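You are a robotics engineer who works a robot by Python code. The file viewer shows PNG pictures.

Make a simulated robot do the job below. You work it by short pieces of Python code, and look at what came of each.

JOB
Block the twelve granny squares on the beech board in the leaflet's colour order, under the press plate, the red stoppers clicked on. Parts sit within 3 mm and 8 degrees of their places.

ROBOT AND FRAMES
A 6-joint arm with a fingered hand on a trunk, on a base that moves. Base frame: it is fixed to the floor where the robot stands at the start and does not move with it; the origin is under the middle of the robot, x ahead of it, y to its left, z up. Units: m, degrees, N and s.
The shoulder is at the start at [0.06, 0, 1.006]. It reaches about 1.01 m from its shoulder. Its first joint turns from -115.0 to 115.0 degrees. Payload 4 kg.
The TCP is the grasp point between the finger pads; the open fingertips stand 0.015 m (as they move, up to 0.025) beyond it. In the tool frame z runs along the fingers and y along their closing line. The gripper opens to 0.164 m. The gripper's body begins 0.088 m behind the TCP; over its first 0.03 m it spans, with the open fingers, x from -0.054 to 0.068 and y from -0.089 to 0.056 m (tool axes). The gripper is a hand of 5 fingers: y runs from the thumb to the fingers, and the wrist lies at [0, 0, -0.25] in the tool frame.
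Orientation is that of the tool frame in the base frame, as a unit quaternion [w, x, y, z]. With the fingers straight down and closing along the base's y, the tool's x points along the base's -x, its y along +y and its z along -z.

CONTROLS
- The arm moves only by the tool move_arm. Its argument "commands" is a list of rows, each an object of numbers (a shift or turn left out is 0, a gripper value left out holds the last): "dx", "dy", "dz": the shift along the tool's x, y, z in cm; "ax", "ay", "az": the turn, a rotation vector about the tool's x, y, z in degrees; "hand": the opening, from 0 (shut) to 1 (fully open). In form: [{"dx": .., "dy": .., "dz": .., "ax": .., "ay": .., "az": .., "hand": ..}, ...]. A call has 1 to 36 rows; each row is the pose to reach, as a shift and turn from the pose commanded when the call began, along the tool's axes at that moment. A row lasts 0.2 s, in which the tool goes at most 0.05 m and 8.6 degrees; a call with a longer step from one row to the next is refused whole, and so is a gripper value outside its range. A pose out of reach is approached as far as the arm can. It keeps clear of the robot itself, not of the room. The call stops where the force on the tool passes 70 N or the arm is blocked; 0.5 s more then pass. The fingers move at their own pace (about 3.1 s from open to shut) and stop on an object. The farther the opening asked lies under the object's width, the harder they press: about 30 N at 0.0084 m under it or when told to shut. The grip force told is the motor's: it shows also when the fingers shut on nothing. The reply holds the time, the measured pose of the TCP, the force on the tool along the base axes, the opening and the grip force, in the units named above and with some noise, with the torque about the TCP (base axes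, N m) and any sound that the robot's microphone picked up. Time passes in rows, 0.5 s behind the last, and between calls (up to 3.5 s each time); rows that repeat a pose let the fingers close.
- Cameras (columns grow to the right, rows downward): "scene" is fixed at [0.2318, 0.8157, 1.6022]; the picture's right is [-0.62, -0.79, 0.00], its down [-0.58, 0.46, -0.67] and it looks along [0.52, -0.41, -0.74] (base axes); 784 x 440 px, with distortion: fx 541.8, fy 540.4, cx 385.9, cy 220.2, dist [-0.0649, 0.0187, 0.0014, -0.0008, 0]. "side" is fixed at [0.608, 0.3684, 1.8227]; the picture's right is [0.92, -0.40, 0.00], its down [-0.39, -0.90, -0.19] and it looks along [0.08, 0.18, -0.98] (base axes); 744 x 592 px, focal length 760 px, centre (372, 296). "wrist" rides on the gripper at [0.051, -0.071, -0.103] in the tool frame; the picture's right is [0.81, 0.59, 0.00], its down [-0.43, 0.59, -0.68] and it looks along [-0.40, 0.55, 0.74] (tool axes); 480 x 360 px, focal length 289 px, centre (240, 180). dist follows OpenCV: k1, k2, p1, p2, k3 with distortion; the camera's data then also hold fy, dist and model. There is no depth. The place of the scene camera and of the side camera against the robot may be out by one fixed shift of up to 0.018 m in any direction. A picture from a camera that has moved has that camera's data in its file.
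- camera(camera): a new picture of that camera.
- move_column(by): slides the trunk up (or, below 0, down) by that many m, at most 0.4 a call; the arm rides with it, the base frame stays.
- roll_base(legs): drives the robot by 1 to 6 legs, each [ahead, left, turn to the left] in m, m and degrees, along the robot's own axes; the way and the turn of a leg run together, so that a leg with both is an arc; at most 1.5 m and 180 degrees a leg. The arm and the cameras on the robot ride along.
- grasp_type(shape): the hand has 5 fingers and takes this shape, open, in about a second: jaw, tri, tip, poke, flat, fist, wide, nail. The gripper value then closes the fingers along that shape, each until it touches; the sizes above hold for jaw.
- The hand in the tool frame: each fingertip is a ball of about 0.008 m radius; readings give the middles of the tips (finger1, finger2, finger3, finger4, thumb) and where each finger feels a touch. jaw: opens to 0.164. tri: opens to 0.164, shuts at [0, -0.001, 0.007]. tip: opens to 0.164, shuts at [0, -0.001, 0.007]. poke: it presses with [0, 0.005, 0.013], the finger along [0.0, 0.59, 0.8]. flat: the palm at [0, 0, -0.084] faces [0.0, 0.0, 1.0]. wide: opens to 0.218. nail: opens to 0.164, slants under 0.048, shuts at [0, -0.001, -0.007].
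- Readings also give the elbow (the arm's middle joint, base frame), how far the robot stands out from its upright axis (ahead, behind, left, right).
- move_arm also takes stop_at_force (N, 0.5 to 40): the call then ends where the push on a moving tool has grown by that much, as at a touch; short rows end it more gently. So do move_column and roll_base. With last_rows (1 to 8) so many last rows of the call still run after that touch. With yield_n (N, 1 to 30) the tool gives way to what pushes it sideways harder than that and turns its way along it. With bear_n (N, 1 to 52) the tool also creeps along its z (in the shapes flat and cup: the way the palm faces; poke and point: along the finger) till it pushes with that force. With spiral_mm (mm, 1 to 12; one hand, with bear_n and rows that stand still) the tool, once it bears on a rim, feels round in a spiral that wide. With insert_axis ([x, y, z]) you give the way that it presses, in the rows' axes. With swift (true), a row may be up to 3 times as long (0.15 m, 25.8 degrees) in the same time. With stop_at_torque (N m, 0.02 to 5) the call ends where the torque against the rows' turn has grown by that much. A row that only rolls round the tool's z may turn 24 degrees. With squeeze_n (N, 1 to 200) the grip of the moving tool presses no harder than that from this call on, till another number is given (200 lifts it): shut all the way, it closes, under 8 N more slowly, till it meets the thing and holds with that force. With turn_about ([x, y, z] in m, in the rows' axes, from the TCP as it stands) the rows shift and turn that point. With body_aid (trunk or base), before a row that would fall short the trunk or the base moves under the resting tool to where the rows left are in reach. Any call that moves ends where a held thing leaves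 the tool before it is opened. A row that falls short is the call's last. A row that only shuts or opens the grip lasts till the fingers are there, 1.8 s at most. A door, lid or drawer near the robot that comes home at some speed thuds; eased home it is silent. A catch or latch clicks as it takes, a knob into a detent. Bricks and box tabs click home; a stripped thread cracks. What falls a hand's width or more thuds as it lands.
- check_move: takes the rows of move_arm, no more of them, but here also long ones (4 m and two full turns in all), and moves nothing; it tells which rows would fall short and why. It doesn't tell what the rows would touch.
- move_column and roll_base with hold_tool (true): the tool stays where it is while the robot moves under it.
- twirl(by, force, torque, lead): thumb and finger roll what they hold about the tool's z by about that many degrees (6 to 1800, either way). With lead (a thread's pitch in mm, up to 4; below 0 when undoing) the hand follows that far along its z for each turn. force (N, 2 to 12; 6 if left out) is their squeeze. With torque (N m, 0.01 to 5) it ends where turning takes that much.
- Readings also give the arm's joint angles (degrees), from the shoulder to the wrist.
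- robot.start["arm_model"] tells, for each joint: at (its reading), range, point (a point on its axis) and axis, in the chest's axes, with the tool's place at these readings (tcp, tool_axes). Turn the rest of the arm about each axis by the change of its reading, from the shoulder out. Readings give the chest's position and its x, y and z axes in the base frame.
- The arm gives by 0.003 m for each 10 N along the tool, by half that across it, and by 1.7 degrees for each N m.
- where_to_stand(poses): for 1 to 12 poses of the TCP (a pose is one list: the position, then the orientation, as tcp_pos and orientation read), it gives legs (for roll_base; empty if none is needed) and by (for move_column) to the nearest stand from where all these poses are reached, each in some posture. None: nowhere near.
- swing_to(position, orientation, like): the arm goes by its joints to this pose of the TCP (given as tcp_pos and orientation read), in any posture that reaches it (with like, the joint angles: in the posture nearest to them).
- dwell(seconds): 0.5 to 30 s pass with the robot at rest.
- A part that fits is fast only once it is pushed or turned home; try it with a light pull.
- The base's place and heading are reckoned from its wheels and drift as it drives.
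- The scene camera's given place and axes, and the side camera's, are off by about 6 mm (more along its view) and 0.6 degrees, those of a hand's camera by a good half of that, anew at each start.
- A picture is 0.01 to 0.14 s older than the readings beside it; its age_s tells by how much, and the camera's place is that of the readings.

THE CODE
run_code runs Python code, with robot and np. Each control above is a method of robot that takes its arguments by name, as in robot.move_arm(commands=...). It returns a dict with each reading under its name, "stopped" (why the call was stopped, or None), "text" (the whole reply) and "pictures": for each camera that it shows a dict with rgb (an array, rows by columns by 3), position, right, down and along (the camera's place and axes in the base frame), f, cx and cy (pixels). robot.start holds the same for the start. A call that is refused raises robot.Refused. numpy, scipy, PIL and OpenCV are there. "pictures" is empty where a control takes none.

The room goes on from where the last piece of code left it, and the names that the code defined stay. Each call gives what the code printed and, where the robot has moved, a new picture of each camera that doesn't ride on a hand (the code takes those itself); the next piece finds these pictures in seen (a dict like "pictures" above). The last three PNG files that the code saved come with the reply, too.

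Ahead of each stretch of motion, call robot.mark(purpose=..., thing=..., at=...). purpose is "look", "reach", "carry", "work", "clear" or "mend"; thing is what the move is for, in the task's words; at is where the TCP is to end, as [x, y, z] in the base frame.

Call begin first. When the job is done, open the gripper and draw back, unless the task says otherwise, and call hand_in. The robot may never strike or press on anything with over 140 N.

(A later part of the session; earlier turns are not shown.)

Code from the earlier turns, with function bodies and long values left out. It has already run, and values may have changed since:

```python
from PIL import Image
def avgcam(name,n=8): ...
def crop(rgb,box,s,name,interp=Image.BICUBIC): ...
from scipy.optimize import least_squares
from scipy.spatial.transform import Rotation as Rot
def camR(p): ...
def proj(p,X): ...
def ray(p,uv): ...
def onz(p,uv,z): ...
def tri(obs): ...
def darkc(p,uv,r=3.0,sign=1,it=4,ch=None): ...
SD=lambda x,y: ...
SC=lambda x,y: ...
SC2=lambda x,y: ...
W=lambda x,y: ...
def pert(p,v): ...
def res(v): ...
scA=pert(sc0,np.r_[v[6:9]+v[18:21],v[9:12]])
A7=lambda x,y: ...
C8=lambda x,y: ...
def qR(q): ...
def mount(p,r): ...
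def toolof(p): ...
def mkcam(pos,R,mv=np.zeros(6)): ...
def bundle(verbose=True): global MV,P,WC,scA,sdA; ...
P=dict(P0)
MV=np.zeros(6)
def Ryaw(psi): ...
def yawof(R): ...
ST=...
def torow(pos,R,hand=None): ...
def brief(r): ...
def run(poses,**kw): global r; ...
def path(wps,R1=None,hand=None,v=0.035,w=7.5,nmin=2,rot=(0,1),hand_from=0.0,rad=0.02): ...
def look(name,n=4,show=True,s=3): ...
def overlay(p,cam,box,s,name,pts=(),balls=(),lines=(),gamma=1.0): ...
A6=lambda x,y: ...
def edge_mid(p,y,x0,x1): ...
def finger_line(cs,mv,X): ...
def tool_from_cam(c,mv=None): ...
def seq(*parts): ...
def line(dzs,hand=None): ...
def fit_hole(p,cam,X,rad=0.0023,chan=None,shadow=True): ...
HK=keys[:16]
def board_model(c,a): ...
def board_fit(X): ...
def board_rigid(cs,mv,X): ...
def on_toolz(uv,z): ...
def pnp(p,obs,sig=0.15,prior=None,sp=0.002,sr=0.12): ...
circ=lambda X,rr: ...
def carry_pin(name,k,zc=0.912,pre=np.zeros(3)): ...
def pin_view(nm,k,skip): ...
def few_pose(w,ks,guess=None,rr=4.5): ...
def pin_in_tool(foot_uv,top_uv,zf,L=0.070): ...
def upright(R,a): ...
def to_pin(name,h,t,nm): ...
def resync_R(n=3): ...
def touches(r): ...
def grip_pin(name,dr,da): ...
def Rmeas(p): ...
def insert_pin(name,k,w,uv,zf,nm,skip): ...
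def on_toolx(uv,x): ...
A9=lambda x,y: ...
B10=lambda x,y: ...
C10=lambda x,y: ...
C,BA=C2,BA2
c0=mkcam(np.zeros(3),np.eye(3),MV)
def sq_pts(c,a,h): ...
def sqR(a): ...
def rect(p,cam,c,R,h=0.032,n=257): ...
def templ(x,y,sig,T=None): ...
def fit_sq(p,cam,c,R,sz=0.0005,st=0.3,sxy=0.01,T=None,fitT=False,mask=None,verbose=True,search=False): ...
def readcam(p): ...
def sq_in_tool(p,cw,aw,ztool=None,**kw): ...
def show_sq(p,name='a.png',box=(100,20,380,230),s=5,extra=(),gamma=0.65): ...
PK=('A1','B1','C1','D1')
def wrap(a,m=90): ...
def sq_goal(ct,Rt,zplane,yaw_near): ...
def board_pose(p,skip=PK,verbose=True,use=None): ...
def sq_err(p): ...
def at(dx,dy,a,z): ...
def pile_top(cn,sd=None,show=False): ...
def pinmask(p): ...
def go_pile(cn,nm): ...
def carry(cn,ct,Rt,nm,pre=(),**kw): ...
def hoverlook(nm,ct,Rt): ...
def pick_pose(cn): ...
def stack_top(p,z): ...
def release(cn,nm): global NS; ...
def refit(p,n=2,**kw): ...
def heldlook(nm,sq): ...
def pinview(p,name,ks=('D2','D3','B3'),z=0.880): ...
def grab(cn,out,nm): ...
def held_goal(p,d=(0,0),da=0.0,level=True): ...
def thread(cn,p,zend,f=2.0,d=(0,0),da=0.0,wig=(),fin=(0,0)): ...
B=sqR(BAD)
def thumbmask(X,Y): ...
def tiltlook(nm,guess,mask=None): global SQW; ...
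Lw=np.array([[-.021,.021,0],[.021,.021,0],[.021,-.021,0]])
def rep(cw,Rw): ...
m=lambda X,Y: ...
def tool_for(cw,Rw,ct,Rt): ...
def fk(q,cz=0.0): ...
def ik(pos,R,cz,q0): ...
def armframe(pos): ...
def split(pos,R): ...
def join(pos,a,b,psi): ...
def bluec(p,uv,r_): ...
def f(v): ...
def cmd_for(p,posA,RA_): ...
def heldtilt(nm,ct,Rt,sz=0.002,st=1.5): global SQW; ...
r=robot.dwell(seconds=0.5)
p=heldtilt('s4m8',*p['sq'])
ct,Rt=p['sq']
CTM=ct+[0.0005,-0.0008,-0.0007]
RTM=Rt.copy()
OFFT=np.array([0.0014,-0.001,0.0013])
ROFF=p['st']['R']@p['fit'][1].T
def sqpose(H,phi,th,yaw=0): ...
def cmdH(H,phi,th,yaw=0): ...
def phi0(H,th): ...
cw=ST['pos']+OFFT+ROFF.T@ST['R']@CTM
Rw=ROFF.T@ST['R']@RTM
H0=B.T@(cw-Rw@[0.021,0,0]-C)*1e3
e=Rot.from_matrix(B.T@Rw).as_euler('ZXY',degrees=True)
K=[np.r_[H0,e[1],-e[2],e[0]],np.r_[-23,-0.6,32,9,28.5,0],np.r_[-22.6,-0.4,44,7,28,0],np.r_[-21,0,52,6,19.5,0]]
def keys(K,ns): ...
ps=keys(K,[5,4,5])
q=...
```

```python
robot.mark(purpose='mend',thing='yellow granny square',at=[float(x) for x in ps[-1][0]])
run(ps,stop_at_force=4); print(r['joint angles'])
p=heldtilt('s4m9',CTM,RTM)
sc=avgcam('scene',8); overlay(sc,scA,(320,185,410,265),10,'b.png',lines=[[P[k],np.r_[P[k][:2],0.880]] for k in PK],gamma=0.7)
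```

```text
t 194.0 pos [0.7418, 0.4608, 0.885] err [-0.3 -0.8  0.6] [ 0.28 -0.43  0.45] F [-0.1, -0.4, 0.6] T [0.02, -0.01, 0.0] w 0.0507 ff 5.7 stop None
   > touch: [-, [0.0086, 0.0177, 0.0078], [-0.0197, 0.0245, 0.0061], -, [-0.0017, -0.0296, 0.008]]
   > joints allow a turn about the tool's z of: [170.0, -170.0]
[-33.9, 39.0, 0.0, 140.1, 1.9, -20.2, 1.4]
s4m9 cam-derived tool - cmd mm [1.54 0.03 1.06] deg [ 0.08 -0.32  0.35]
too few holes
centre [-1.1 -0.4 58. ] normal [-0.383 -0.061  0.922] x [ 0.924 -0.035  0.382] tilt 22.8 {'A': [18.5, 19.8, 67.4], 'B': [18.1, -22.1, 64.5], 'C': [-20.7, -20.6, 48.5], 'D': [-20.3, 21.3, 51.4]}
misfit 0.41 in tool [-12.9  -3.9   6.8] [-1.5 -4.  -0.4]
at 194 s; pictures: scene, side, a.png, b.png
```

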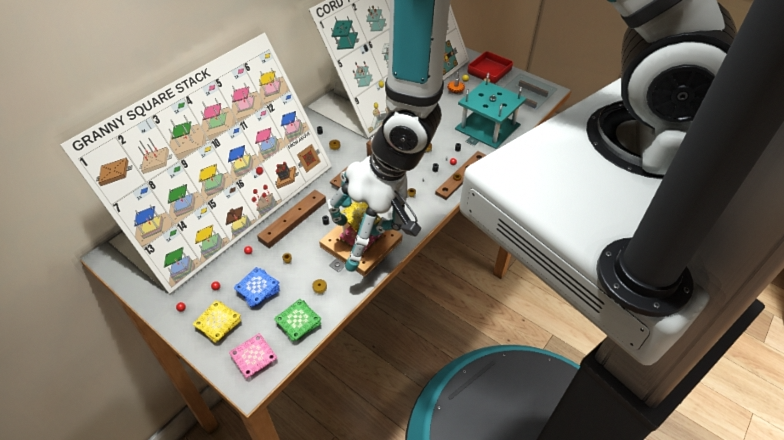

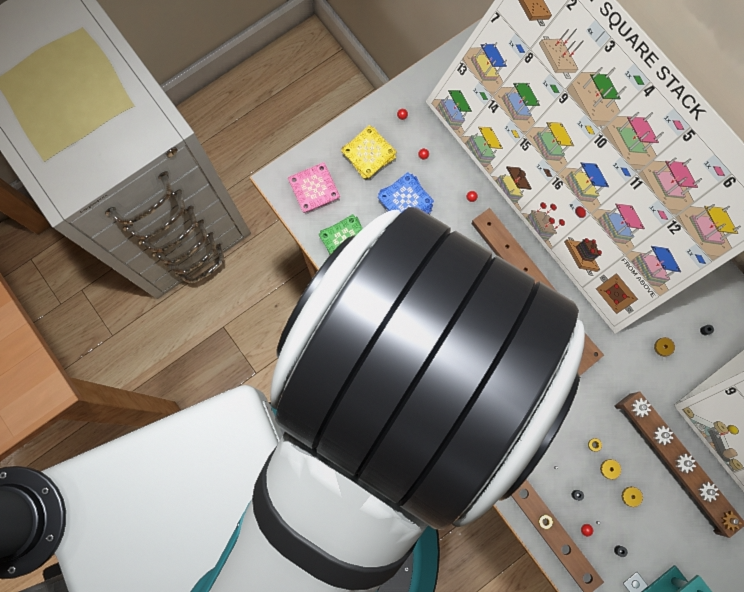

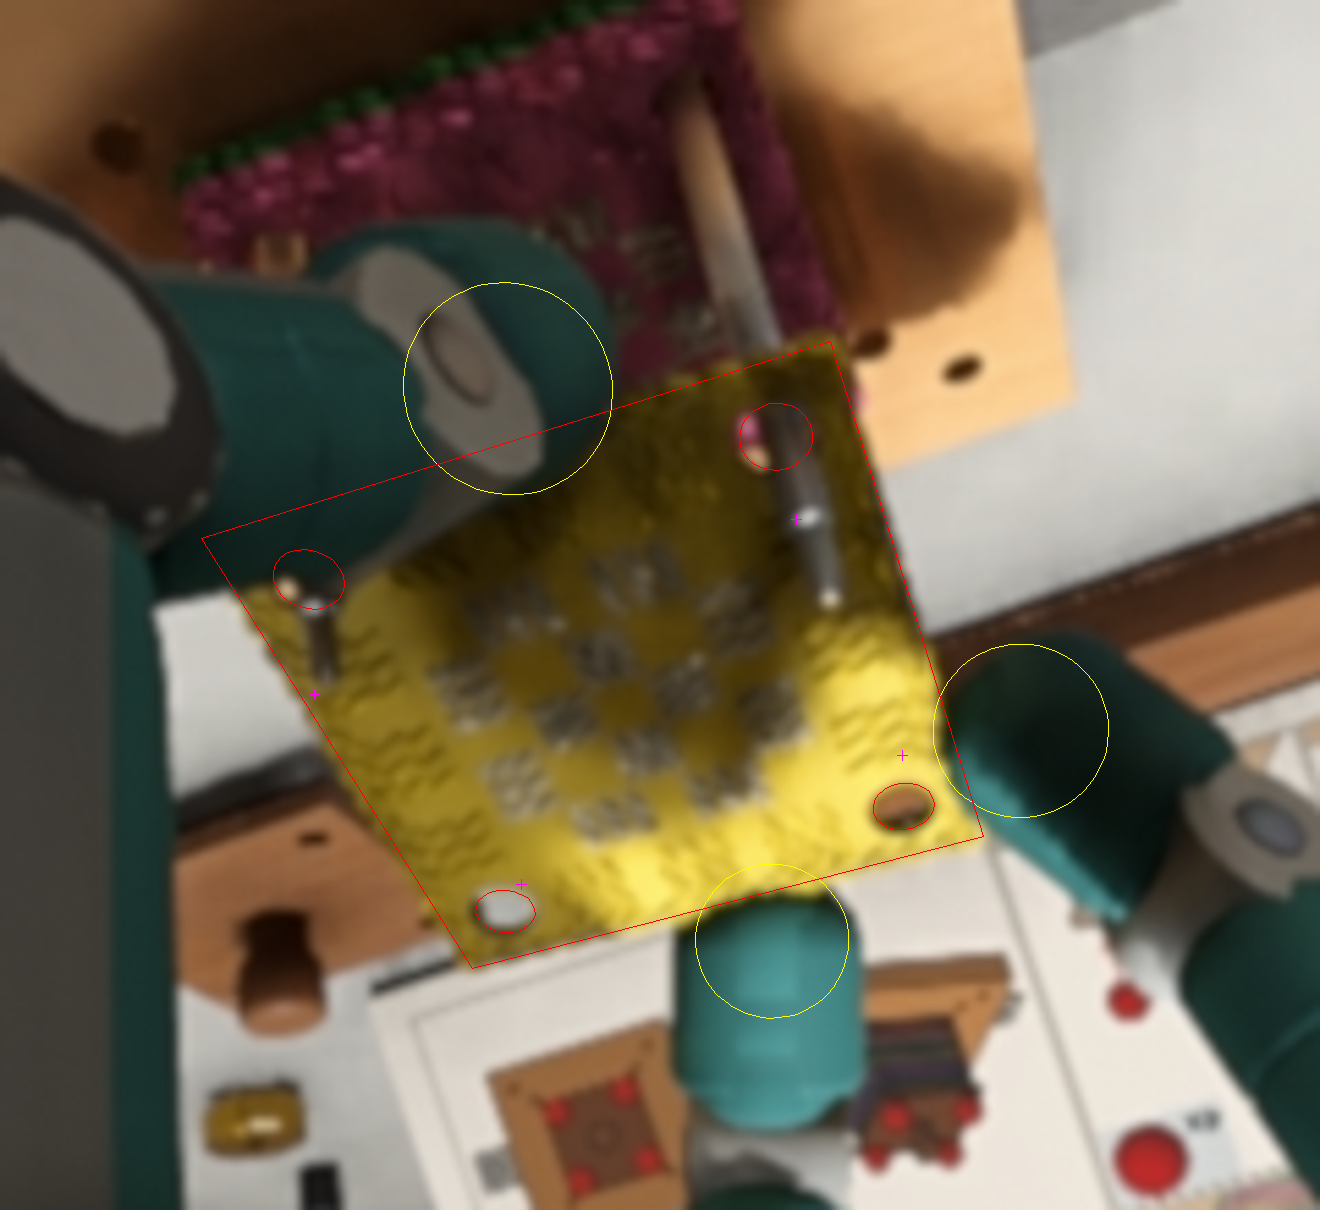

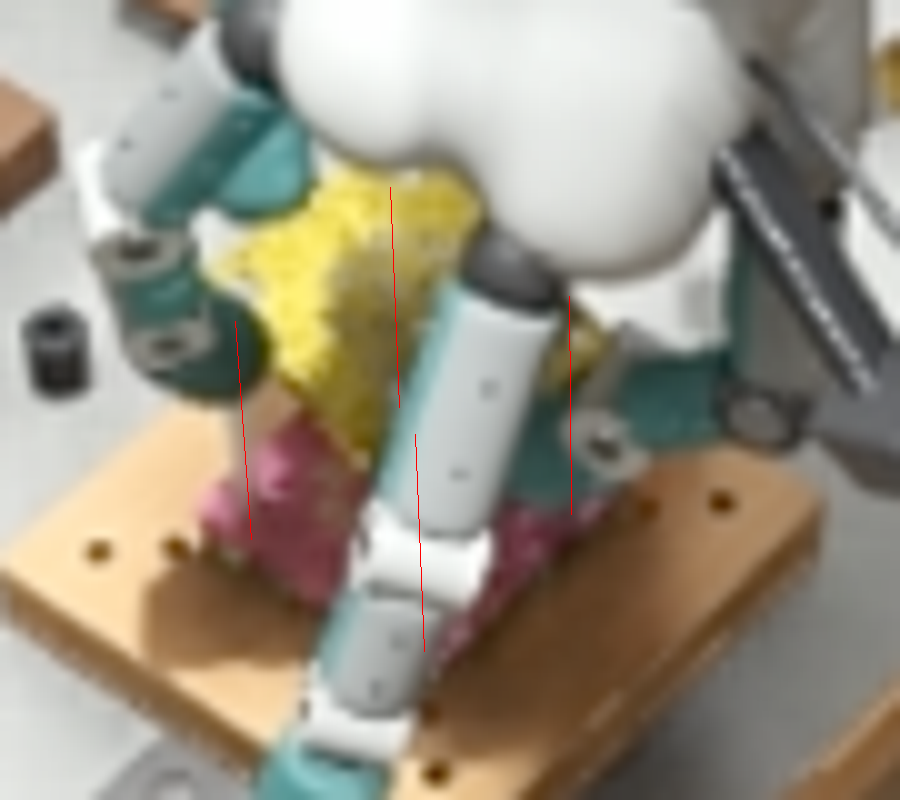

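```python
overlay(p,mkcam(*p['read'],MV),(60,0,420,270),4,'a.png',pts=[P[k] for k in HK],gamma=0.55)
few_pose(p,['A3','A2','C2'],guess=p['read'][0],rr=5); print(np.round((p['fit'][0]-p['read'][0])*1e3,2))
cam=p['cam']; pos,Ra=p['fit']
for k,uv in (('D1',[830,600]),('C1',[325,678])):
    uv=np.array(uv)/5.5+[100,40]
    print(k,[np.round(B.T@(onz(cam,uv,z)-P[k])*1e3,1).tolist() for z in (0.879,0.882,0.885,0.888)])
uvw=np.array([[776,437],[904,808],[505,910]])/5.5+[100,40]
ct0,Rt0=p['sq']
def f(v):
    R=Rot.from_rotvec(v[3:]).as_matrix()@RTM
    return np.r_[(proj(c0,v[:3]+Lw@R.T)-uvw).ravel()/0.4,(v[:3]-CTM)/0.001,v[3:]/0.05]
s=least_squares(f,np.r_[CTM,0,0,0],x_scale=1e-3); ct=s.x[:3]; Rt=Rot.from_rotvec(s.x[3:]).as_matrix()@RTM; print(np.round(s.fun,1),np.round(ct*1e3,1),np.round(np.degrees(s.x[3:]),1)); rep(pos+Ra@ct,Ra@Rt); rep(pos+Ra@ct0,Ra@Rt0)
```

```text
tool [0.74373 0.46093 0.88659] -cmd [ 1.68 -0.66  2.17] res 0.81
[ 1.04 -0.28  1.35]
D1 [[16.3, -1.0, 59.6], [12.0, -0.6, 62.6], [7.8, -0.3, 65.6], [3.5, 0.1, 68.6]]
C1 [[2.2, -0.1, 59.6], [-1.5, 1.8, 62.6], [-5.2, 3.7, 65.6], [-8.9, 5.6, 68.6]]
[-0.   0.2  0.3 -0.1 -0.2 -0.1 -0.3 -0.2  0.  -0.7 -0.6 -0.1] [-12.6  -4.4   6.1] [-2.  -1.9 -0.3]
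centre [-1.  -0.9 59.8] normal [-0.371 -0.07   0.926] x [ 0.929 -0.04   0.369] tilt 22.1 {'A': [18.7, 19.2, 69.2], 'B': [18.2, -22.6, 65.9], 'C': [-20.8, -21.0, 50.4], 'D': [-20.3, 20.9, 53.7]}
centre [-0.3 -1.  59.3] normal [-0.377 -0.056  0.924] x [ 0.926 -0.041  0.375] tilt 22.4 {'A': [19.6, 19.1, 68.6], 'B': [18.8, -22.8, 65.8], 'C': [-20.1, -21.1, 50.0], 'D': [-19.3, 20.8, 52.9]}
at 194 s; pictures: a.png
```

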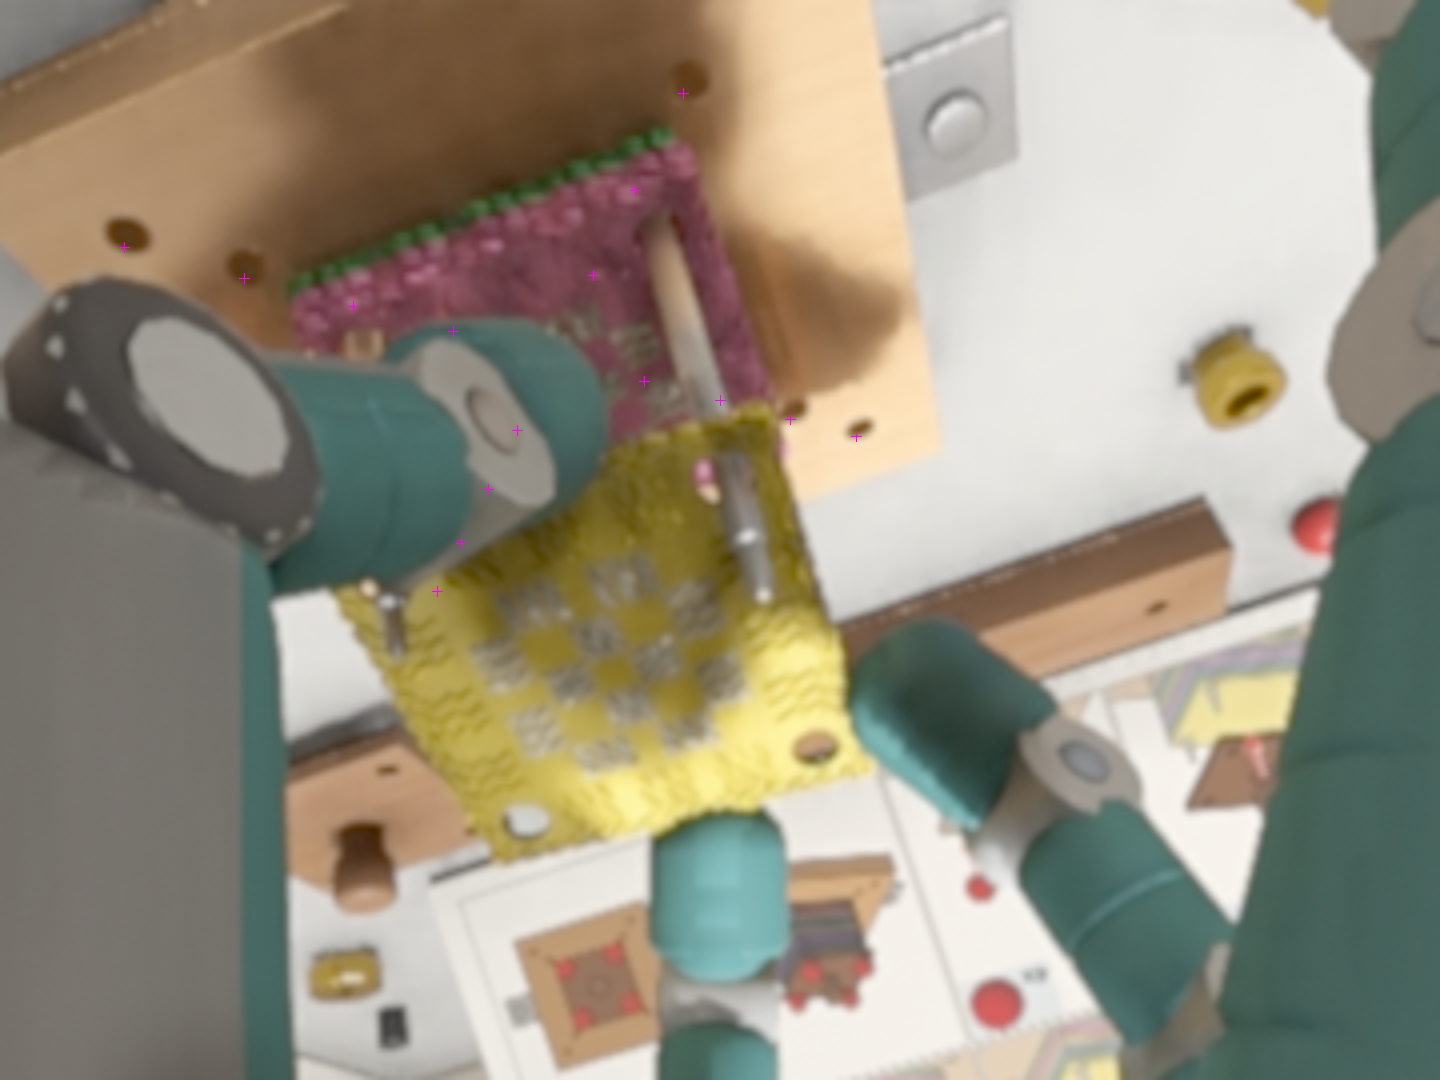

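```python
def man_pose(p,d,s,o,rr=5.5):
    obs=[(P[k],darkc(p,np.array(uv)/s+o,r=rr if k[0] in 'CD' else 4,ch=[0,0.5,0.5])) for k,uv in d.items()]
    pos,R,e=pnp(p,obs,sig=0.3,prior=p['read'],sp=0.002,sr=0.15); p['fit']=(pos,R); p['cam']=mkcam(pos,R,MV)
    print('-cmd',np.round((pos-p['st']['pos'])*1e3,2),'rot',np.round(np.degrees(Rot.from_matrix(R@p['st']['R'].T).as_rotvec()),2),np.round(e,1).tolist()); return pos,R
pos,Ra=man_pose(p,dict(C3=(128,235),C2=(247,268),D2=(689,79),A2=(792,410),A3=(860,428)),4,[60,0],rr=6.5)
CTM=0.7*ct+0.3*ct0; RTM=Rot.from_matrix([Rt,Rt0]).mean([0.7,0.3]).as_matrix(); OFFT=pos-ST['pos']; ROFF=ST['R']@Ra.T
cw=pos+Ra@CTM; Rw=Ra@RTM; rep(cw,Rw)
H0=B.T@(cw-Rw@[0.021,0,0]-C)*1e3; e=Rot.from_matrix(B.T@Rw).as_euler('ZXY',degrees=True); print(H0,e)
for th in (18,15,12,9,6,3,0): print(th,round(phi0([-18.5,0,53],th),1),np.round(split(*cmdH([-18.5,0,53],phi0([-18.5,0,53],th),th)),1))
```

```text
-cmd [ 1.53 -1.17  1.87] rot [ 0.22 -0.36  0.3 ] [[-0.1, 0.1], [-0.0, -0.4], [0.1, 0.2], [0.2, 0.5], [-0.2, -0.4]]
centre [-0.9 -1.3 59.3] normal [-0.378 -0.07   0.923] x [ 0.926 -0.036  0.377] tilt 22.6 {'A': [18.6, 18.8, 68.9], 'B': [18.4, -23.0, 65.6], 'C': [-20.5, -21.5, 49.8], 'D': [-20.2, 20.3, 53.1]}
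[-20.37848176  -0.58659784  51.41137046] [ -0.38862944   4.48438737 -22.20814018]
18 3.3 [16.4  0.  -2.8]
15 2.1 [13.1  0.  -2.6]
12 0.9 [ 9.9  0.  -2.6]
9 -0.3 [ 6.7 -0.  -2.6]
6 -1.5 [ 3.5 -0.  -2.6]
3 -2.6 [ 0.3  0.  -2.7]
0 -3.8 [-2.9 -0.  -2.8]
at 194 s; pictures: none, as the robot has not moved
```

```python
K=[np.r_[H0,e[1],-e[2],e[0]],np.r_[-18.4,0.4,52.6,2.7,16.8,0.3],np.r_[-18.2,0.5,53,0.9,12,0.3],np.r_[-18.3,0.5,53.2,-0.3,9,0.2],np.r_[-18.6,0.5,53.4,-0.8,6,0.1]]
ps=keys(K,[4,4,2,2]); q=np.array(r['joint angles'])
for x in ps: q,_=ik(x[0],x[1],0,q); print(np.round(q,1),np.round(split(x[0],x[1]),1))
robot.mark(purpose='mend',thing='yellow granny square',at=[float(x) for x in ps[-1][0]])
run(ps,stop_at_force=2); print(r['joint angles'])
p=heldtilt('s4m10',CTM,RTM); overlay(p,p['cam'],(60,0,420,270),4,'b.png',pts=[P[k] for k in HK],gamma=0.55)
```

```text
[-34.   39.1   0.  138.7   2.  -17.1   1.5] [19.3 -0.4 -3.2]
[-33.9  39.    0.  137.8   1.5 -14.6   1.6] [17.9 -0.3 -2.9]
[-33.8  38.9   0.  136.9   1.  -12.1   1.8] [16.5 -0.1 -2.7]
[-33.7  38.8   0.  135.9   0.3  -9.7   2.2] [15.1 -0.  -2.5]
[-33.7  38.8   0.  135.1   0.2  -7.6   2.2] [13.8  0.  -2.4]
[-33.7  38.9   0.  134.2   0.   -5.5   2.3] [12.5  0.  -2.4]
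[-33.7  39.    0.  133.3  -0.3  -3.5   2.6] [11.2  0.1 -2.4]
[-33.7  39.2   0.  132.5  -1.3  -1.5   3.6] [ 9.9  0.1 -2.3]
[-3.370e+01  3.940e+01  0.000e+00  1.313e+02  1.000e-01  1.100e+00
  2.200e+00] [ 8.3  0.  -2.4]
[-33.7  39.7   0.  130.2  -0.4   3.6   2.8] [ 6.7  0.  -2.4]
[-33.5  40.    0.  129.1   2.9   5.8  -0.6] [ 5.2  0.3 -2.5]
[-33.3  40.3   0.  128.    4.3   8.1  -2.1] [ 3.7  0.6 -2.6]
t 196.8 pos [0.7463, 0.4643, 0.8808] err [-0.1 -0.9  0.9] [ 0.4  -0.14  0.22] F [0.7, -0.1, 0.6] T [0.02, 0.01, 0.0] w 0.0499 ff 6.2 stop None
   > touch: [-, [0.0086, 0.0185, 0.0083], [-0.0205, 0.0245, 0.0058], -, [-0.0018, -0.0292, 0.0092]]
   > joints allow a turn about the tool's z of: [180.0, -170.0]
[-32.9, 39.9, 0.0, 128.5, 7.2, 7.7, -5.5]
s4m10 cam-derived tool - cmd mm [ 1.   -0.99  0.96] deg [ 0.25 -0.13  0.2 ]
board pnp rms 0.11 tool [0.74747 0.46383 0.88116] -cmd [ 1.07 -1.36  1.24] -read [ 0.62 -0.42  0.31] rot [ 0.35 -0.16  0.14] ['A3', 'C2', 'C3']
centre [ 3.4 -0.6 52.2] normal [-0.135  0.063  0.989] x [ 0.99  -0.019  0.136] tilt 8.6 {'A': [24.8, 19.9, 53.8], 'B': [23.7, -22.0, 56.3], 'C': [-17.9, -21.2, 50.6], 'D': [-16.8, 20.7, 48.0]}
misfit 0.29 in tool [-14.3  -3.2   9.1] [-2.3 -6.8  0.7]
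at 197 s; pictures: scene, side, a.png, b.png
```

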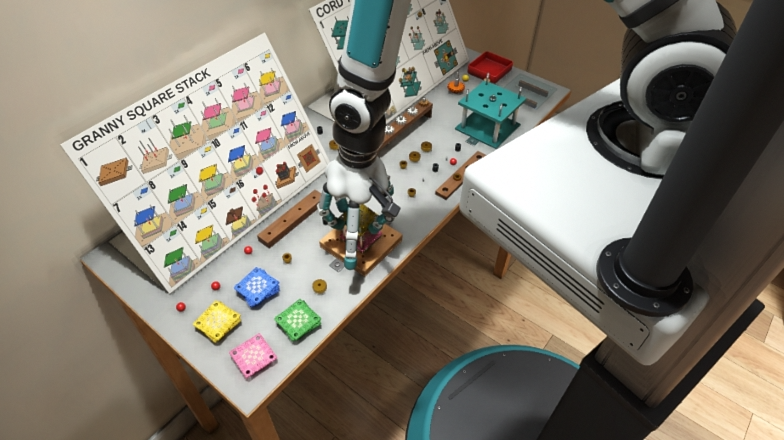

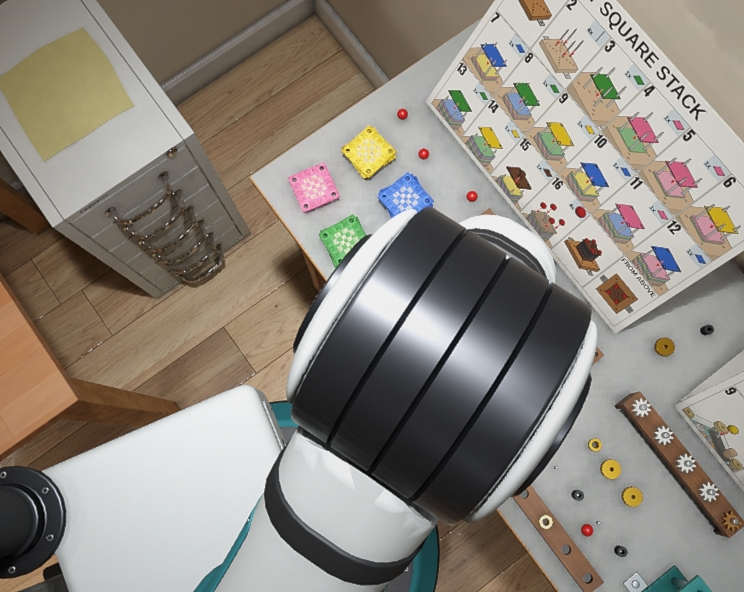

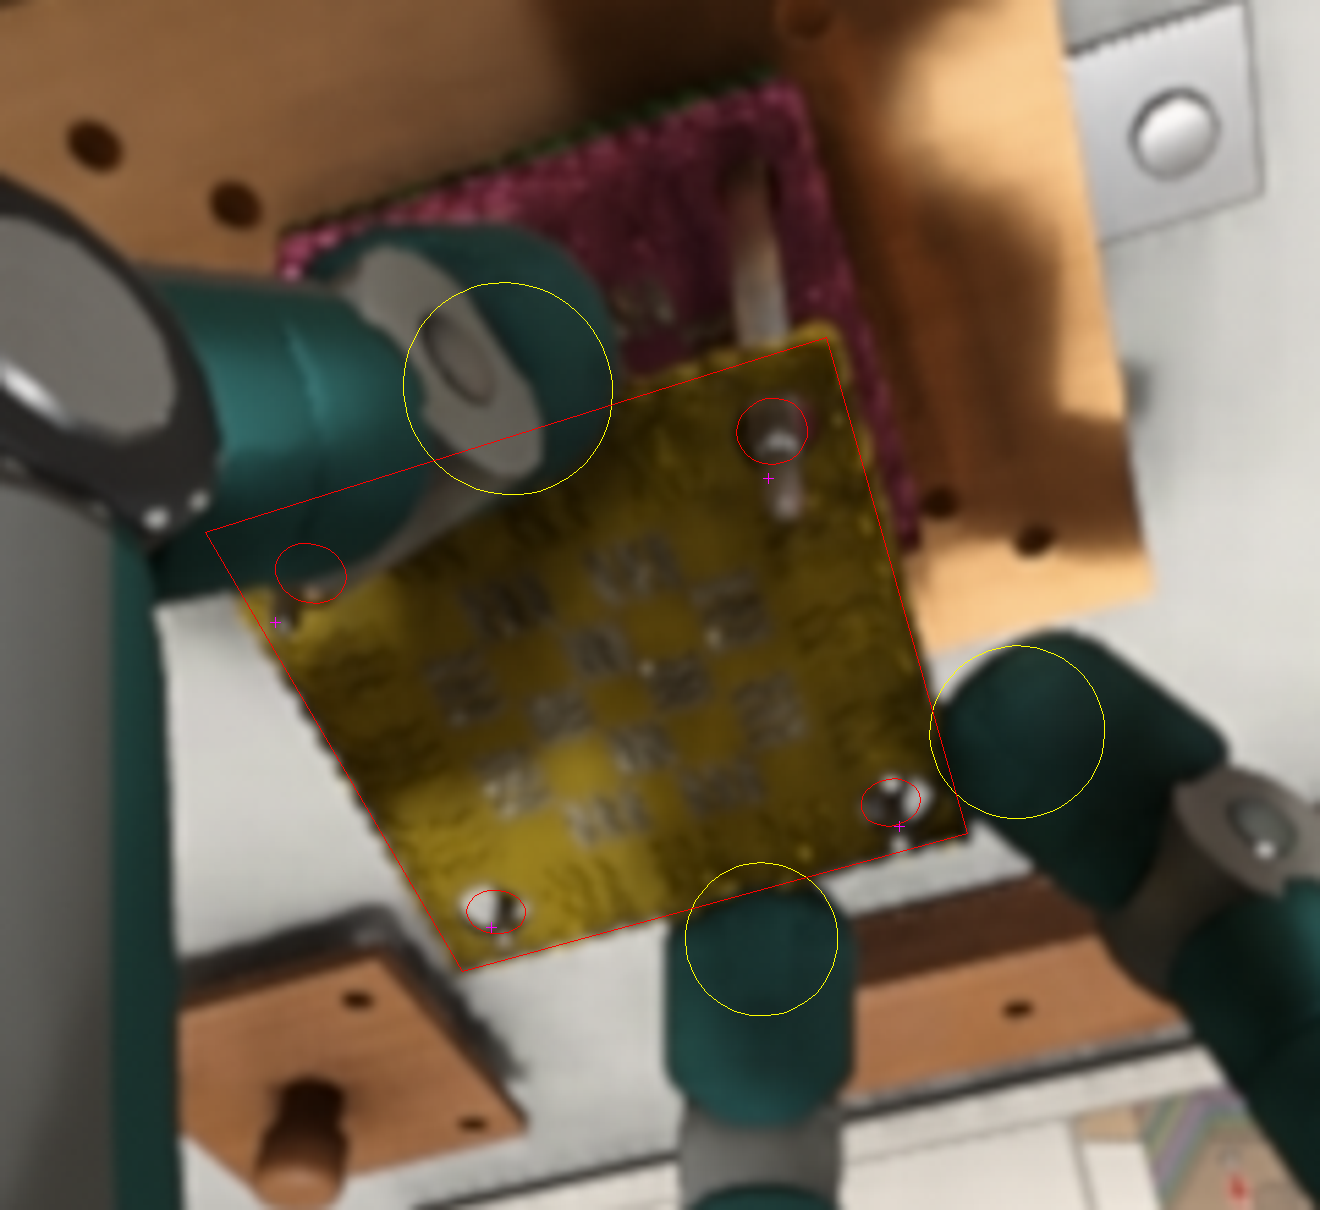

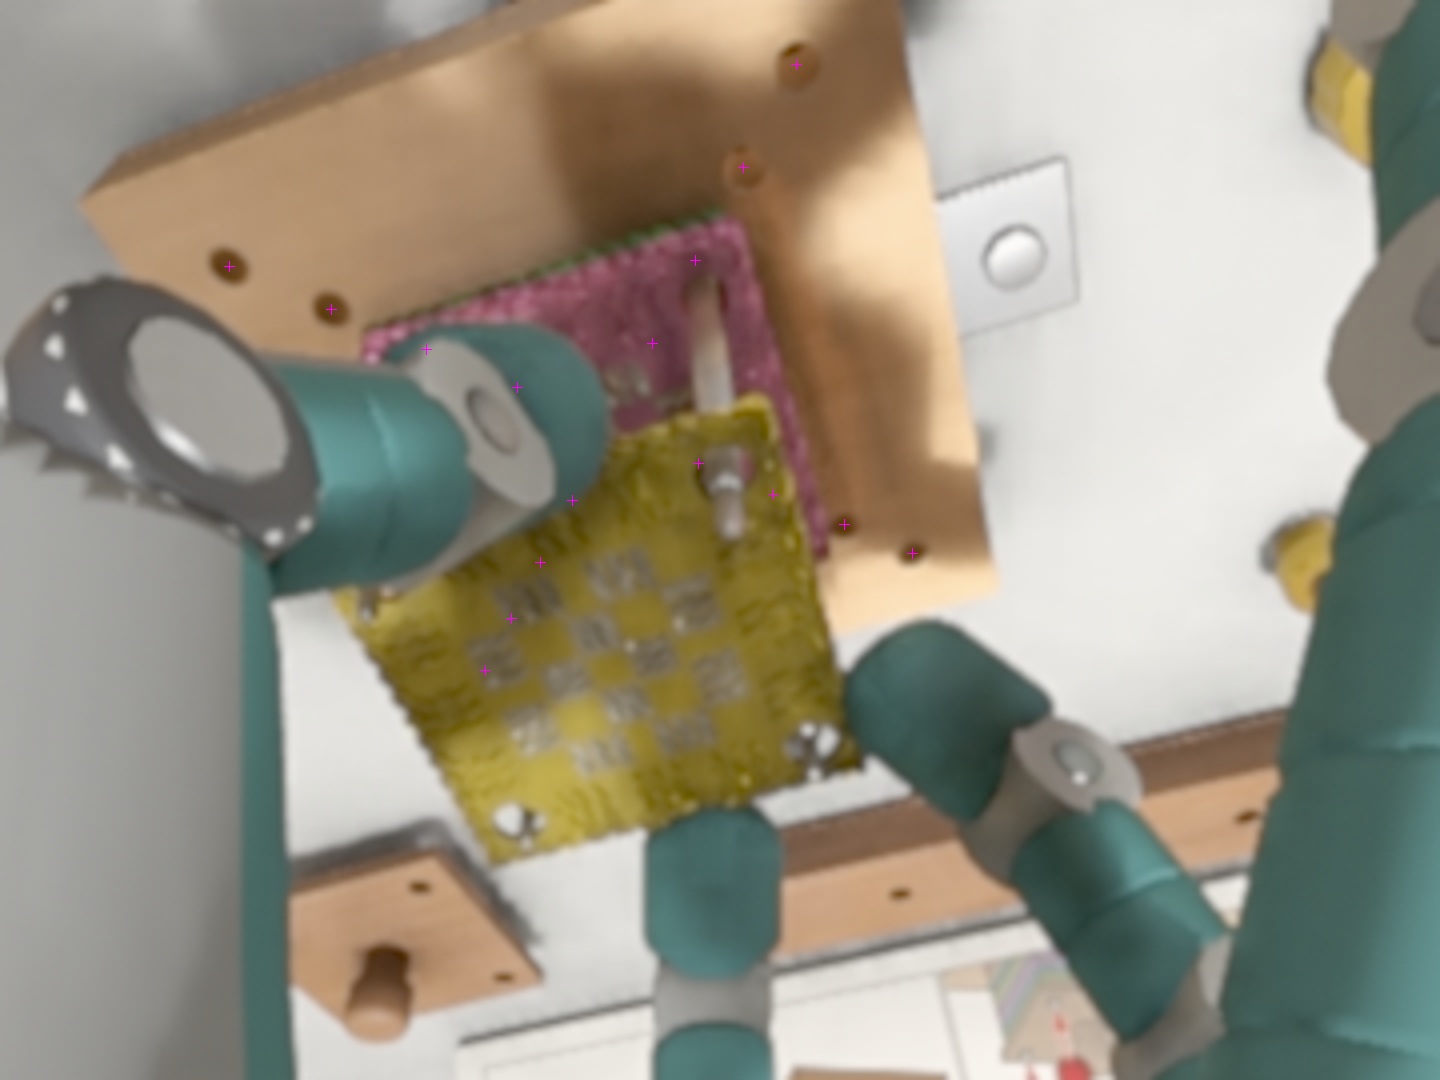

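```python
pos,Ra=p['fit']; ct0,Rt0=p['sq']
uvw=np.array([[773,429],[896,801],[494,910]])/5.5+[100,40]
def f(v):
    R=Rot.from_rotvec(v[3:]).as_matrix()@RTM
    return np.r_[(proj(c0,v[:3]+Lw@R.T)-uvw).ravel()/0.4,(v[:3]-CTM)/0.0015,v[3:]/0.07]
s=least_squares(f,np.r_[CTM,0,0,0],x_scale=1e-3); ct=s.x[:3]; Rt=Rot.from_rotvec(s.x[3:]).as_matrix()@RTM; print(np.round(s.fun,1),np.round(ct*1e3,1),np.round(np.degrees(s.x[3:]),1)); rep(pos+Ra@ct,Ra@Rt)
CTM=0.5*(ct+ct0); RTM=Rot.from_matrix([Rt,Rt0]).mean().as_matrix(); OFFT=pos-ST['pos']; ROFF=ST['R']@Ra.T
cw=pos+Ra@CTM; Rw=Ra@RTM; H0=B.T@(cw-Rw@[0.021,0,0]-C)*1e3; e=Rot.from_matrix(B.T@Rw).as_euler('ZXY',degrees=True); print(H0,e)
z0=H0[2]
K=[np.r_[H0,e[1],-e[2],e[0]],np.r_[-21.9,0.1,z0,e[1],-e[2],0],np.r_[-20.9,0,z0-1.5,-2,5,0],np.r_[-21,0,z0-7,-1,2,0],np.r_[-21,0,19,-1,1,0],np.r_[-21,0,16,-1,1,0]]
ps=keys(K,[3,2,4,5,2]); q=np.array(r['joint angles'])
for x in ps[::3]: q,_=ik(x[0],x[1],0,q); print(np.round(q,1),np.round(split(x[0],x[1]),1))
robot.mark(purpose='mend',thing='yellow granny square',at=[float(x) for x in ps[-1][0]])
run(ps,stop_at_force=2.5); print(r['joint angles'])
p=heldtilt('s4m11',CTM,RTM); overlay(p,p['cam'],(60,0,420,330),3.5,'b.png',pts=[P[k] for k in HK]+[np.r_[P[k][:2],0.880] for k in PK],gamma=0.55)
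```

```text
[-0.   0.  -0.1  0.1  0.1 -0.  -0.1 -0.5  0.1  0.1 -0.5  0.2] [-12.8  -5.    6.4] [ 0.6 -1.8  0.9]
centre [ 1.1  0.1 54.8] normal [-0.101  0.045  0.994] x [ 0.995 -0.014  0.102] tilt 6.4 {'A': [22.3, 20.8, 56.0], 'B': [21.6, -21.1, 57.8], 'C': [-20.2, -20.6, 53.6], 'D': [-19.4, 21.4, 51.7]}
[-18.60347565   0.10153727  50.98038598] [-1.30234457 -2.95530906 -6.85043822]
[-33.4  40.2   0.  128.2   4.6   8.   -2.7] [ 3.7  0.6 -2.2]
[-32.9  40.5   0.  127.9   9.7   8.8  -9. ] [ 3.   1.5 -1.5]
[-31.7  41.7   0.  126.1  16.1  11.8 -16.3] [ 1.1  3.3 -1.6]
[-31.   43.4   0.  124.4  18.8  13.4 -19.4] [-0.3  4.3 -1.7]
[-30.9  46.1   0.  122.9  20.4  12.9 -21.1] [-0.8  4.6 -1.7]
[-30.9  47.5   0.  122.1  21.3  12.5 -22.1] [-1.   4.6 -1.7]
t 200.4 pos [0.7451, 0.463, 0.8444] err [ 0.3 -1.8  1. ] [ 0.35 -0.22  0.36] F [0.2, -0.4, -0.1] T [-0.01, 0.03, 0.01] w 0.0498 ff 6.1 stop None
   > touch: [-, [0.0077, 0.0186, 0.0092], [-0.0203, 0.0242, 0.0068], -, [-0.002, -0.0288, 0.0089]]
   > joints allow a turn about the tool's z of: [200.0, -150.0]
[-30.6, 47.1, 0.0, 122.7, 23.7, 12.0, -25.1]
s4m11 cam-derived tool - cmd mm [ 1.9  -1.81  1.39] deg [ 0.31 -0.4   0.38]
too few holes
centre [ 0.2 -0.3 15.8] normal [-0.018  0.023  1.   ] x [1.    0.01  0.018] tilt 1.7 {'A': [21.0, 20.9, 15.7], 'B': [21.4, -21.1, 16.7], 'C': [-20.6, -21.5, 15.9], 'D': [-21.0, 20.5, 15.0]}
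misfit 0.36 in tool [-13.6  -3.8   8.3] [-1.4 -6.2  0.2]
at 200 s; pictures: scene, side, a.png, b.png
```

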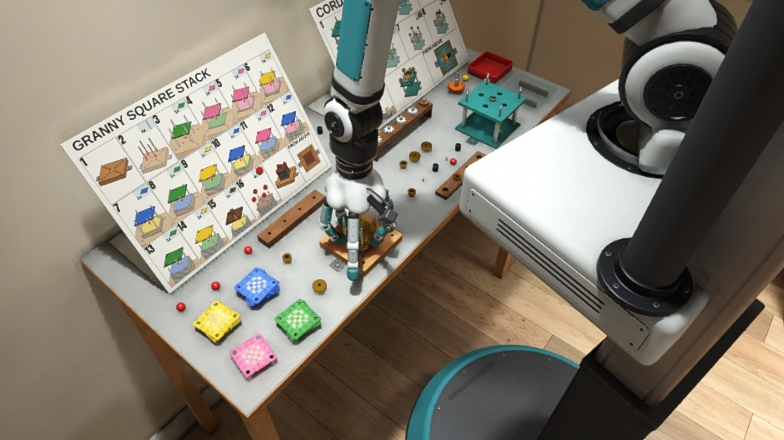

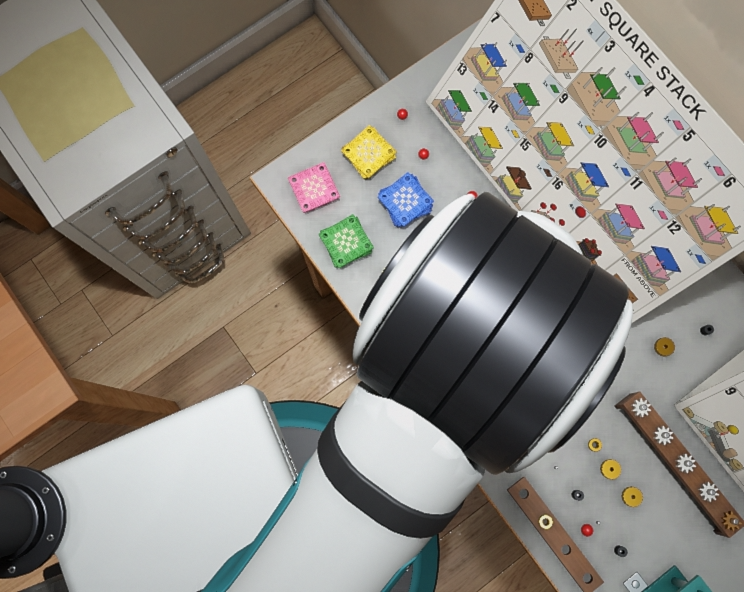

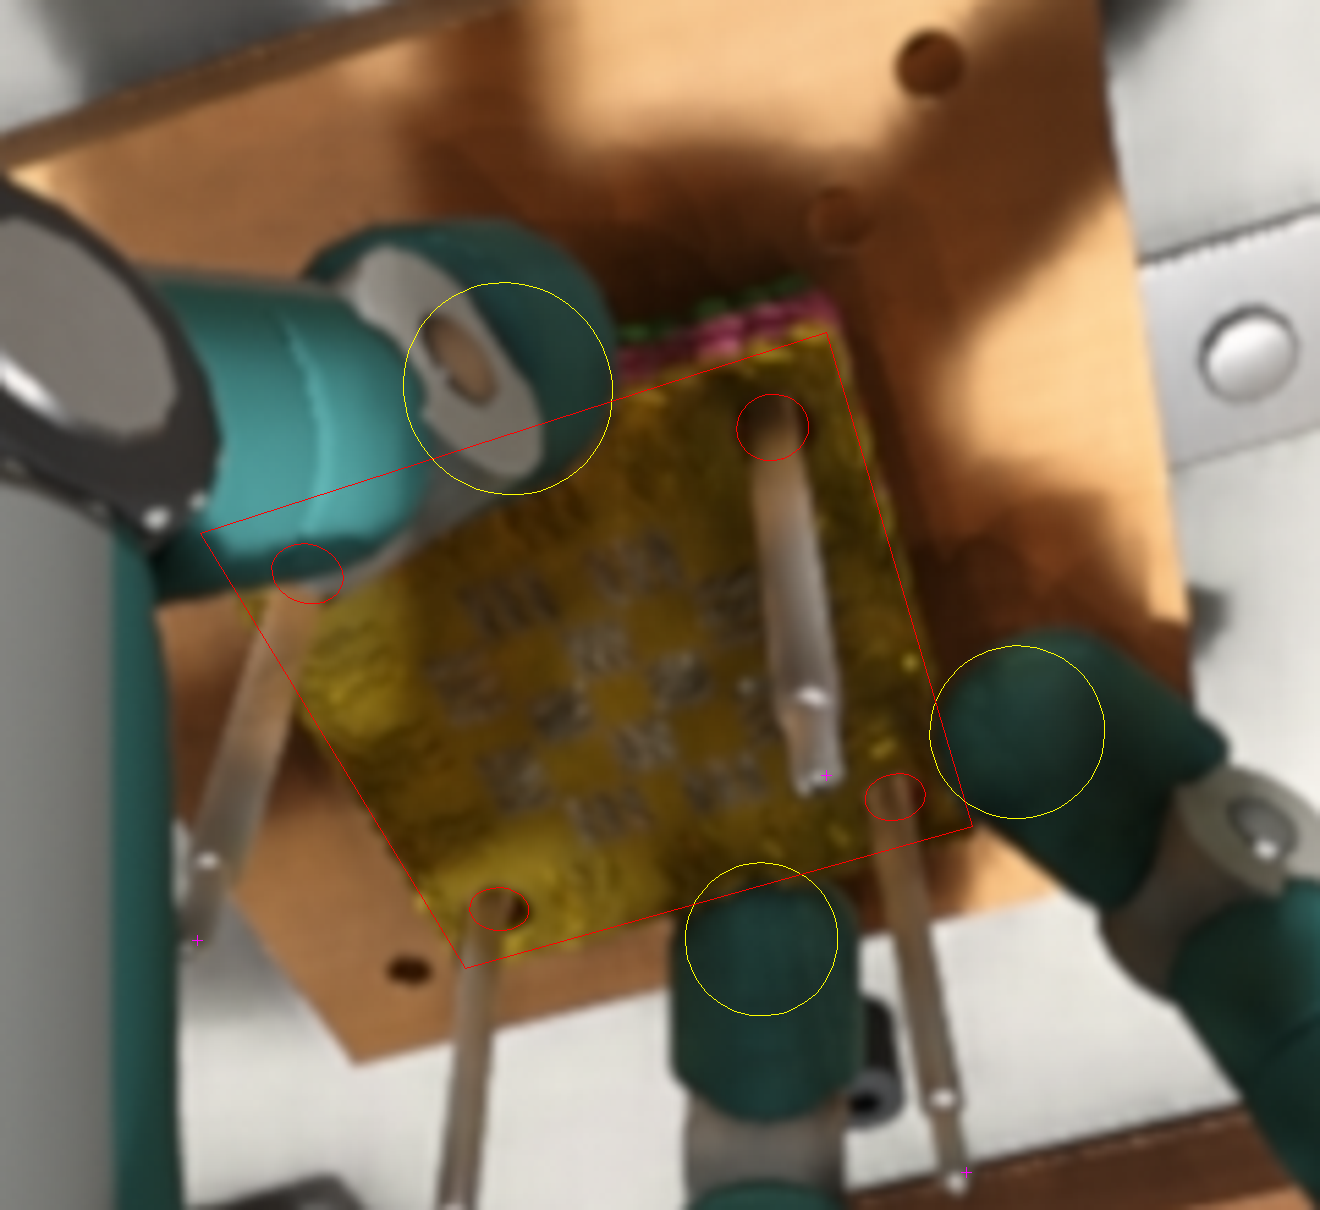

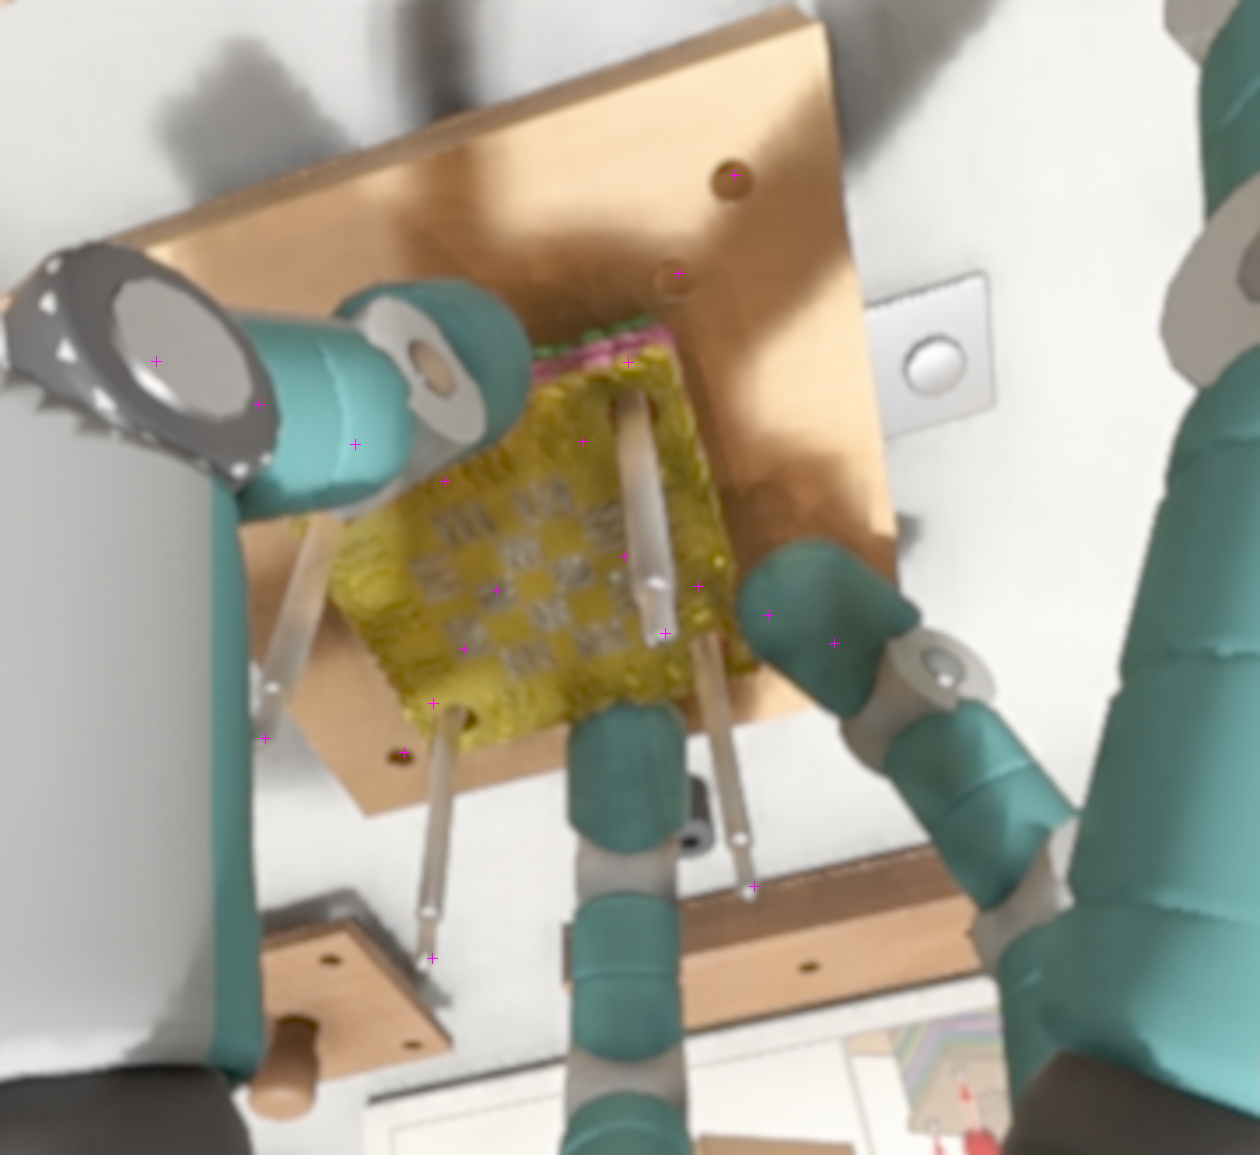

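```python
pr=release('yellow','s4e')
few_pose(pr,['D3','B3','D2'],guess=pr['read'][0],rr=6); Image.fromarray(pinview(pr,'x')).save('c.png')
p0=ST['pos'].copy(); g=np.r_[p0[:2],0.915]
robot.mark(purpose='clear',thing='yellow granny square',at=[float(x) for x in g])
run(path([g],Ryaw(33),0.42,v=0.025,rot=(0.5,1.0)))
robot.mark(purpose='mend',thing='yellow granny square',at=[float(x) for x in g])
r=robot.move_column(by=-0.27,hold_tool=True); brief(r); print(r['joint angles'],r['chest position'])
p=look('s4f',n=6,show=False); readcam(p); board_pose(p)
overlay(p,p['cam'],(100,0,360,220),5.5,'a.png',pts=[P[k] for k in HK]+[np.r_[P[k][:2],0.880] for k in PK],gamma=0.7)
```

```text
t 202.1 pos [0.745, 0.4629, 0.8445] err [ 0.2 -1.9  1.1] [ 0.35 -0.22  0.36] F [0.3, -0.3, -0.2] T [-0.03, -0.01, -0.01] w 0.0693 ff 0.1 stop None
   > mean force: [0.01, -0.19, 0.14]
   > joints allow a turn about the tool's z of: [200.0, -150.0]
s4e cam-derived tool - cmd mm [ 1.79 -1.91  1.48] deg [ 0.31 -0.4   0.38]
square in tool [-13.47  -3.39   9.81] world [749.6 450.3 833.8] yaw 12.78 hand-sq 19.88 lean [-0.18 -0.  ] misfit 0.32
layer 4 plane above board mm 14.4
tool [0.74514 0.46339 0.84381] -cmd [ 0.32 -1.37  0.45] res 2.89
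t 203.4 pos [0.7459, 0.4636, 0.9146] err [ 1.1 -1.2 -0.4] [ 0.5  -0.27  0.03] F [-0.4, 0.2, 0.3] T [0.02, 0.01, -0.01] w 0.0692 ff 0.0 stop None
   > joints allow a turn about the tool's z of: [170.0, -170.0]
t 207.9 pos [0.7445, 0.4641, 0.9164] err [-0.3 -0.7  1.4] [ 0.4  -0.22  0.03] F [-0.1, -0.1, -0.7] T [-0.01, -0.05, -0.01] w 0.0692 ff 0.0 stop None
[-33.5, -1.1, 0.0, 125.0, 0.3, 55.6, 0.4] [0.3602, 0.2447, 1.0056]
s4f cam-derived tool - cmd mm [ 1.95 -0.47  1.45] deg [ 0.4  -0.38  0.06]
board pnp rms 0.08 tool [0.74553 0.46353 0.91719] -cmd [ 0.71 -1.23  2.19] -read [-0.1  -0.66  0.77] rot [ 0.4  -0.31  0.01] ['A3', 'C3']
at 208 s; pictures: scene, side, t.png, c.png, a.png
```

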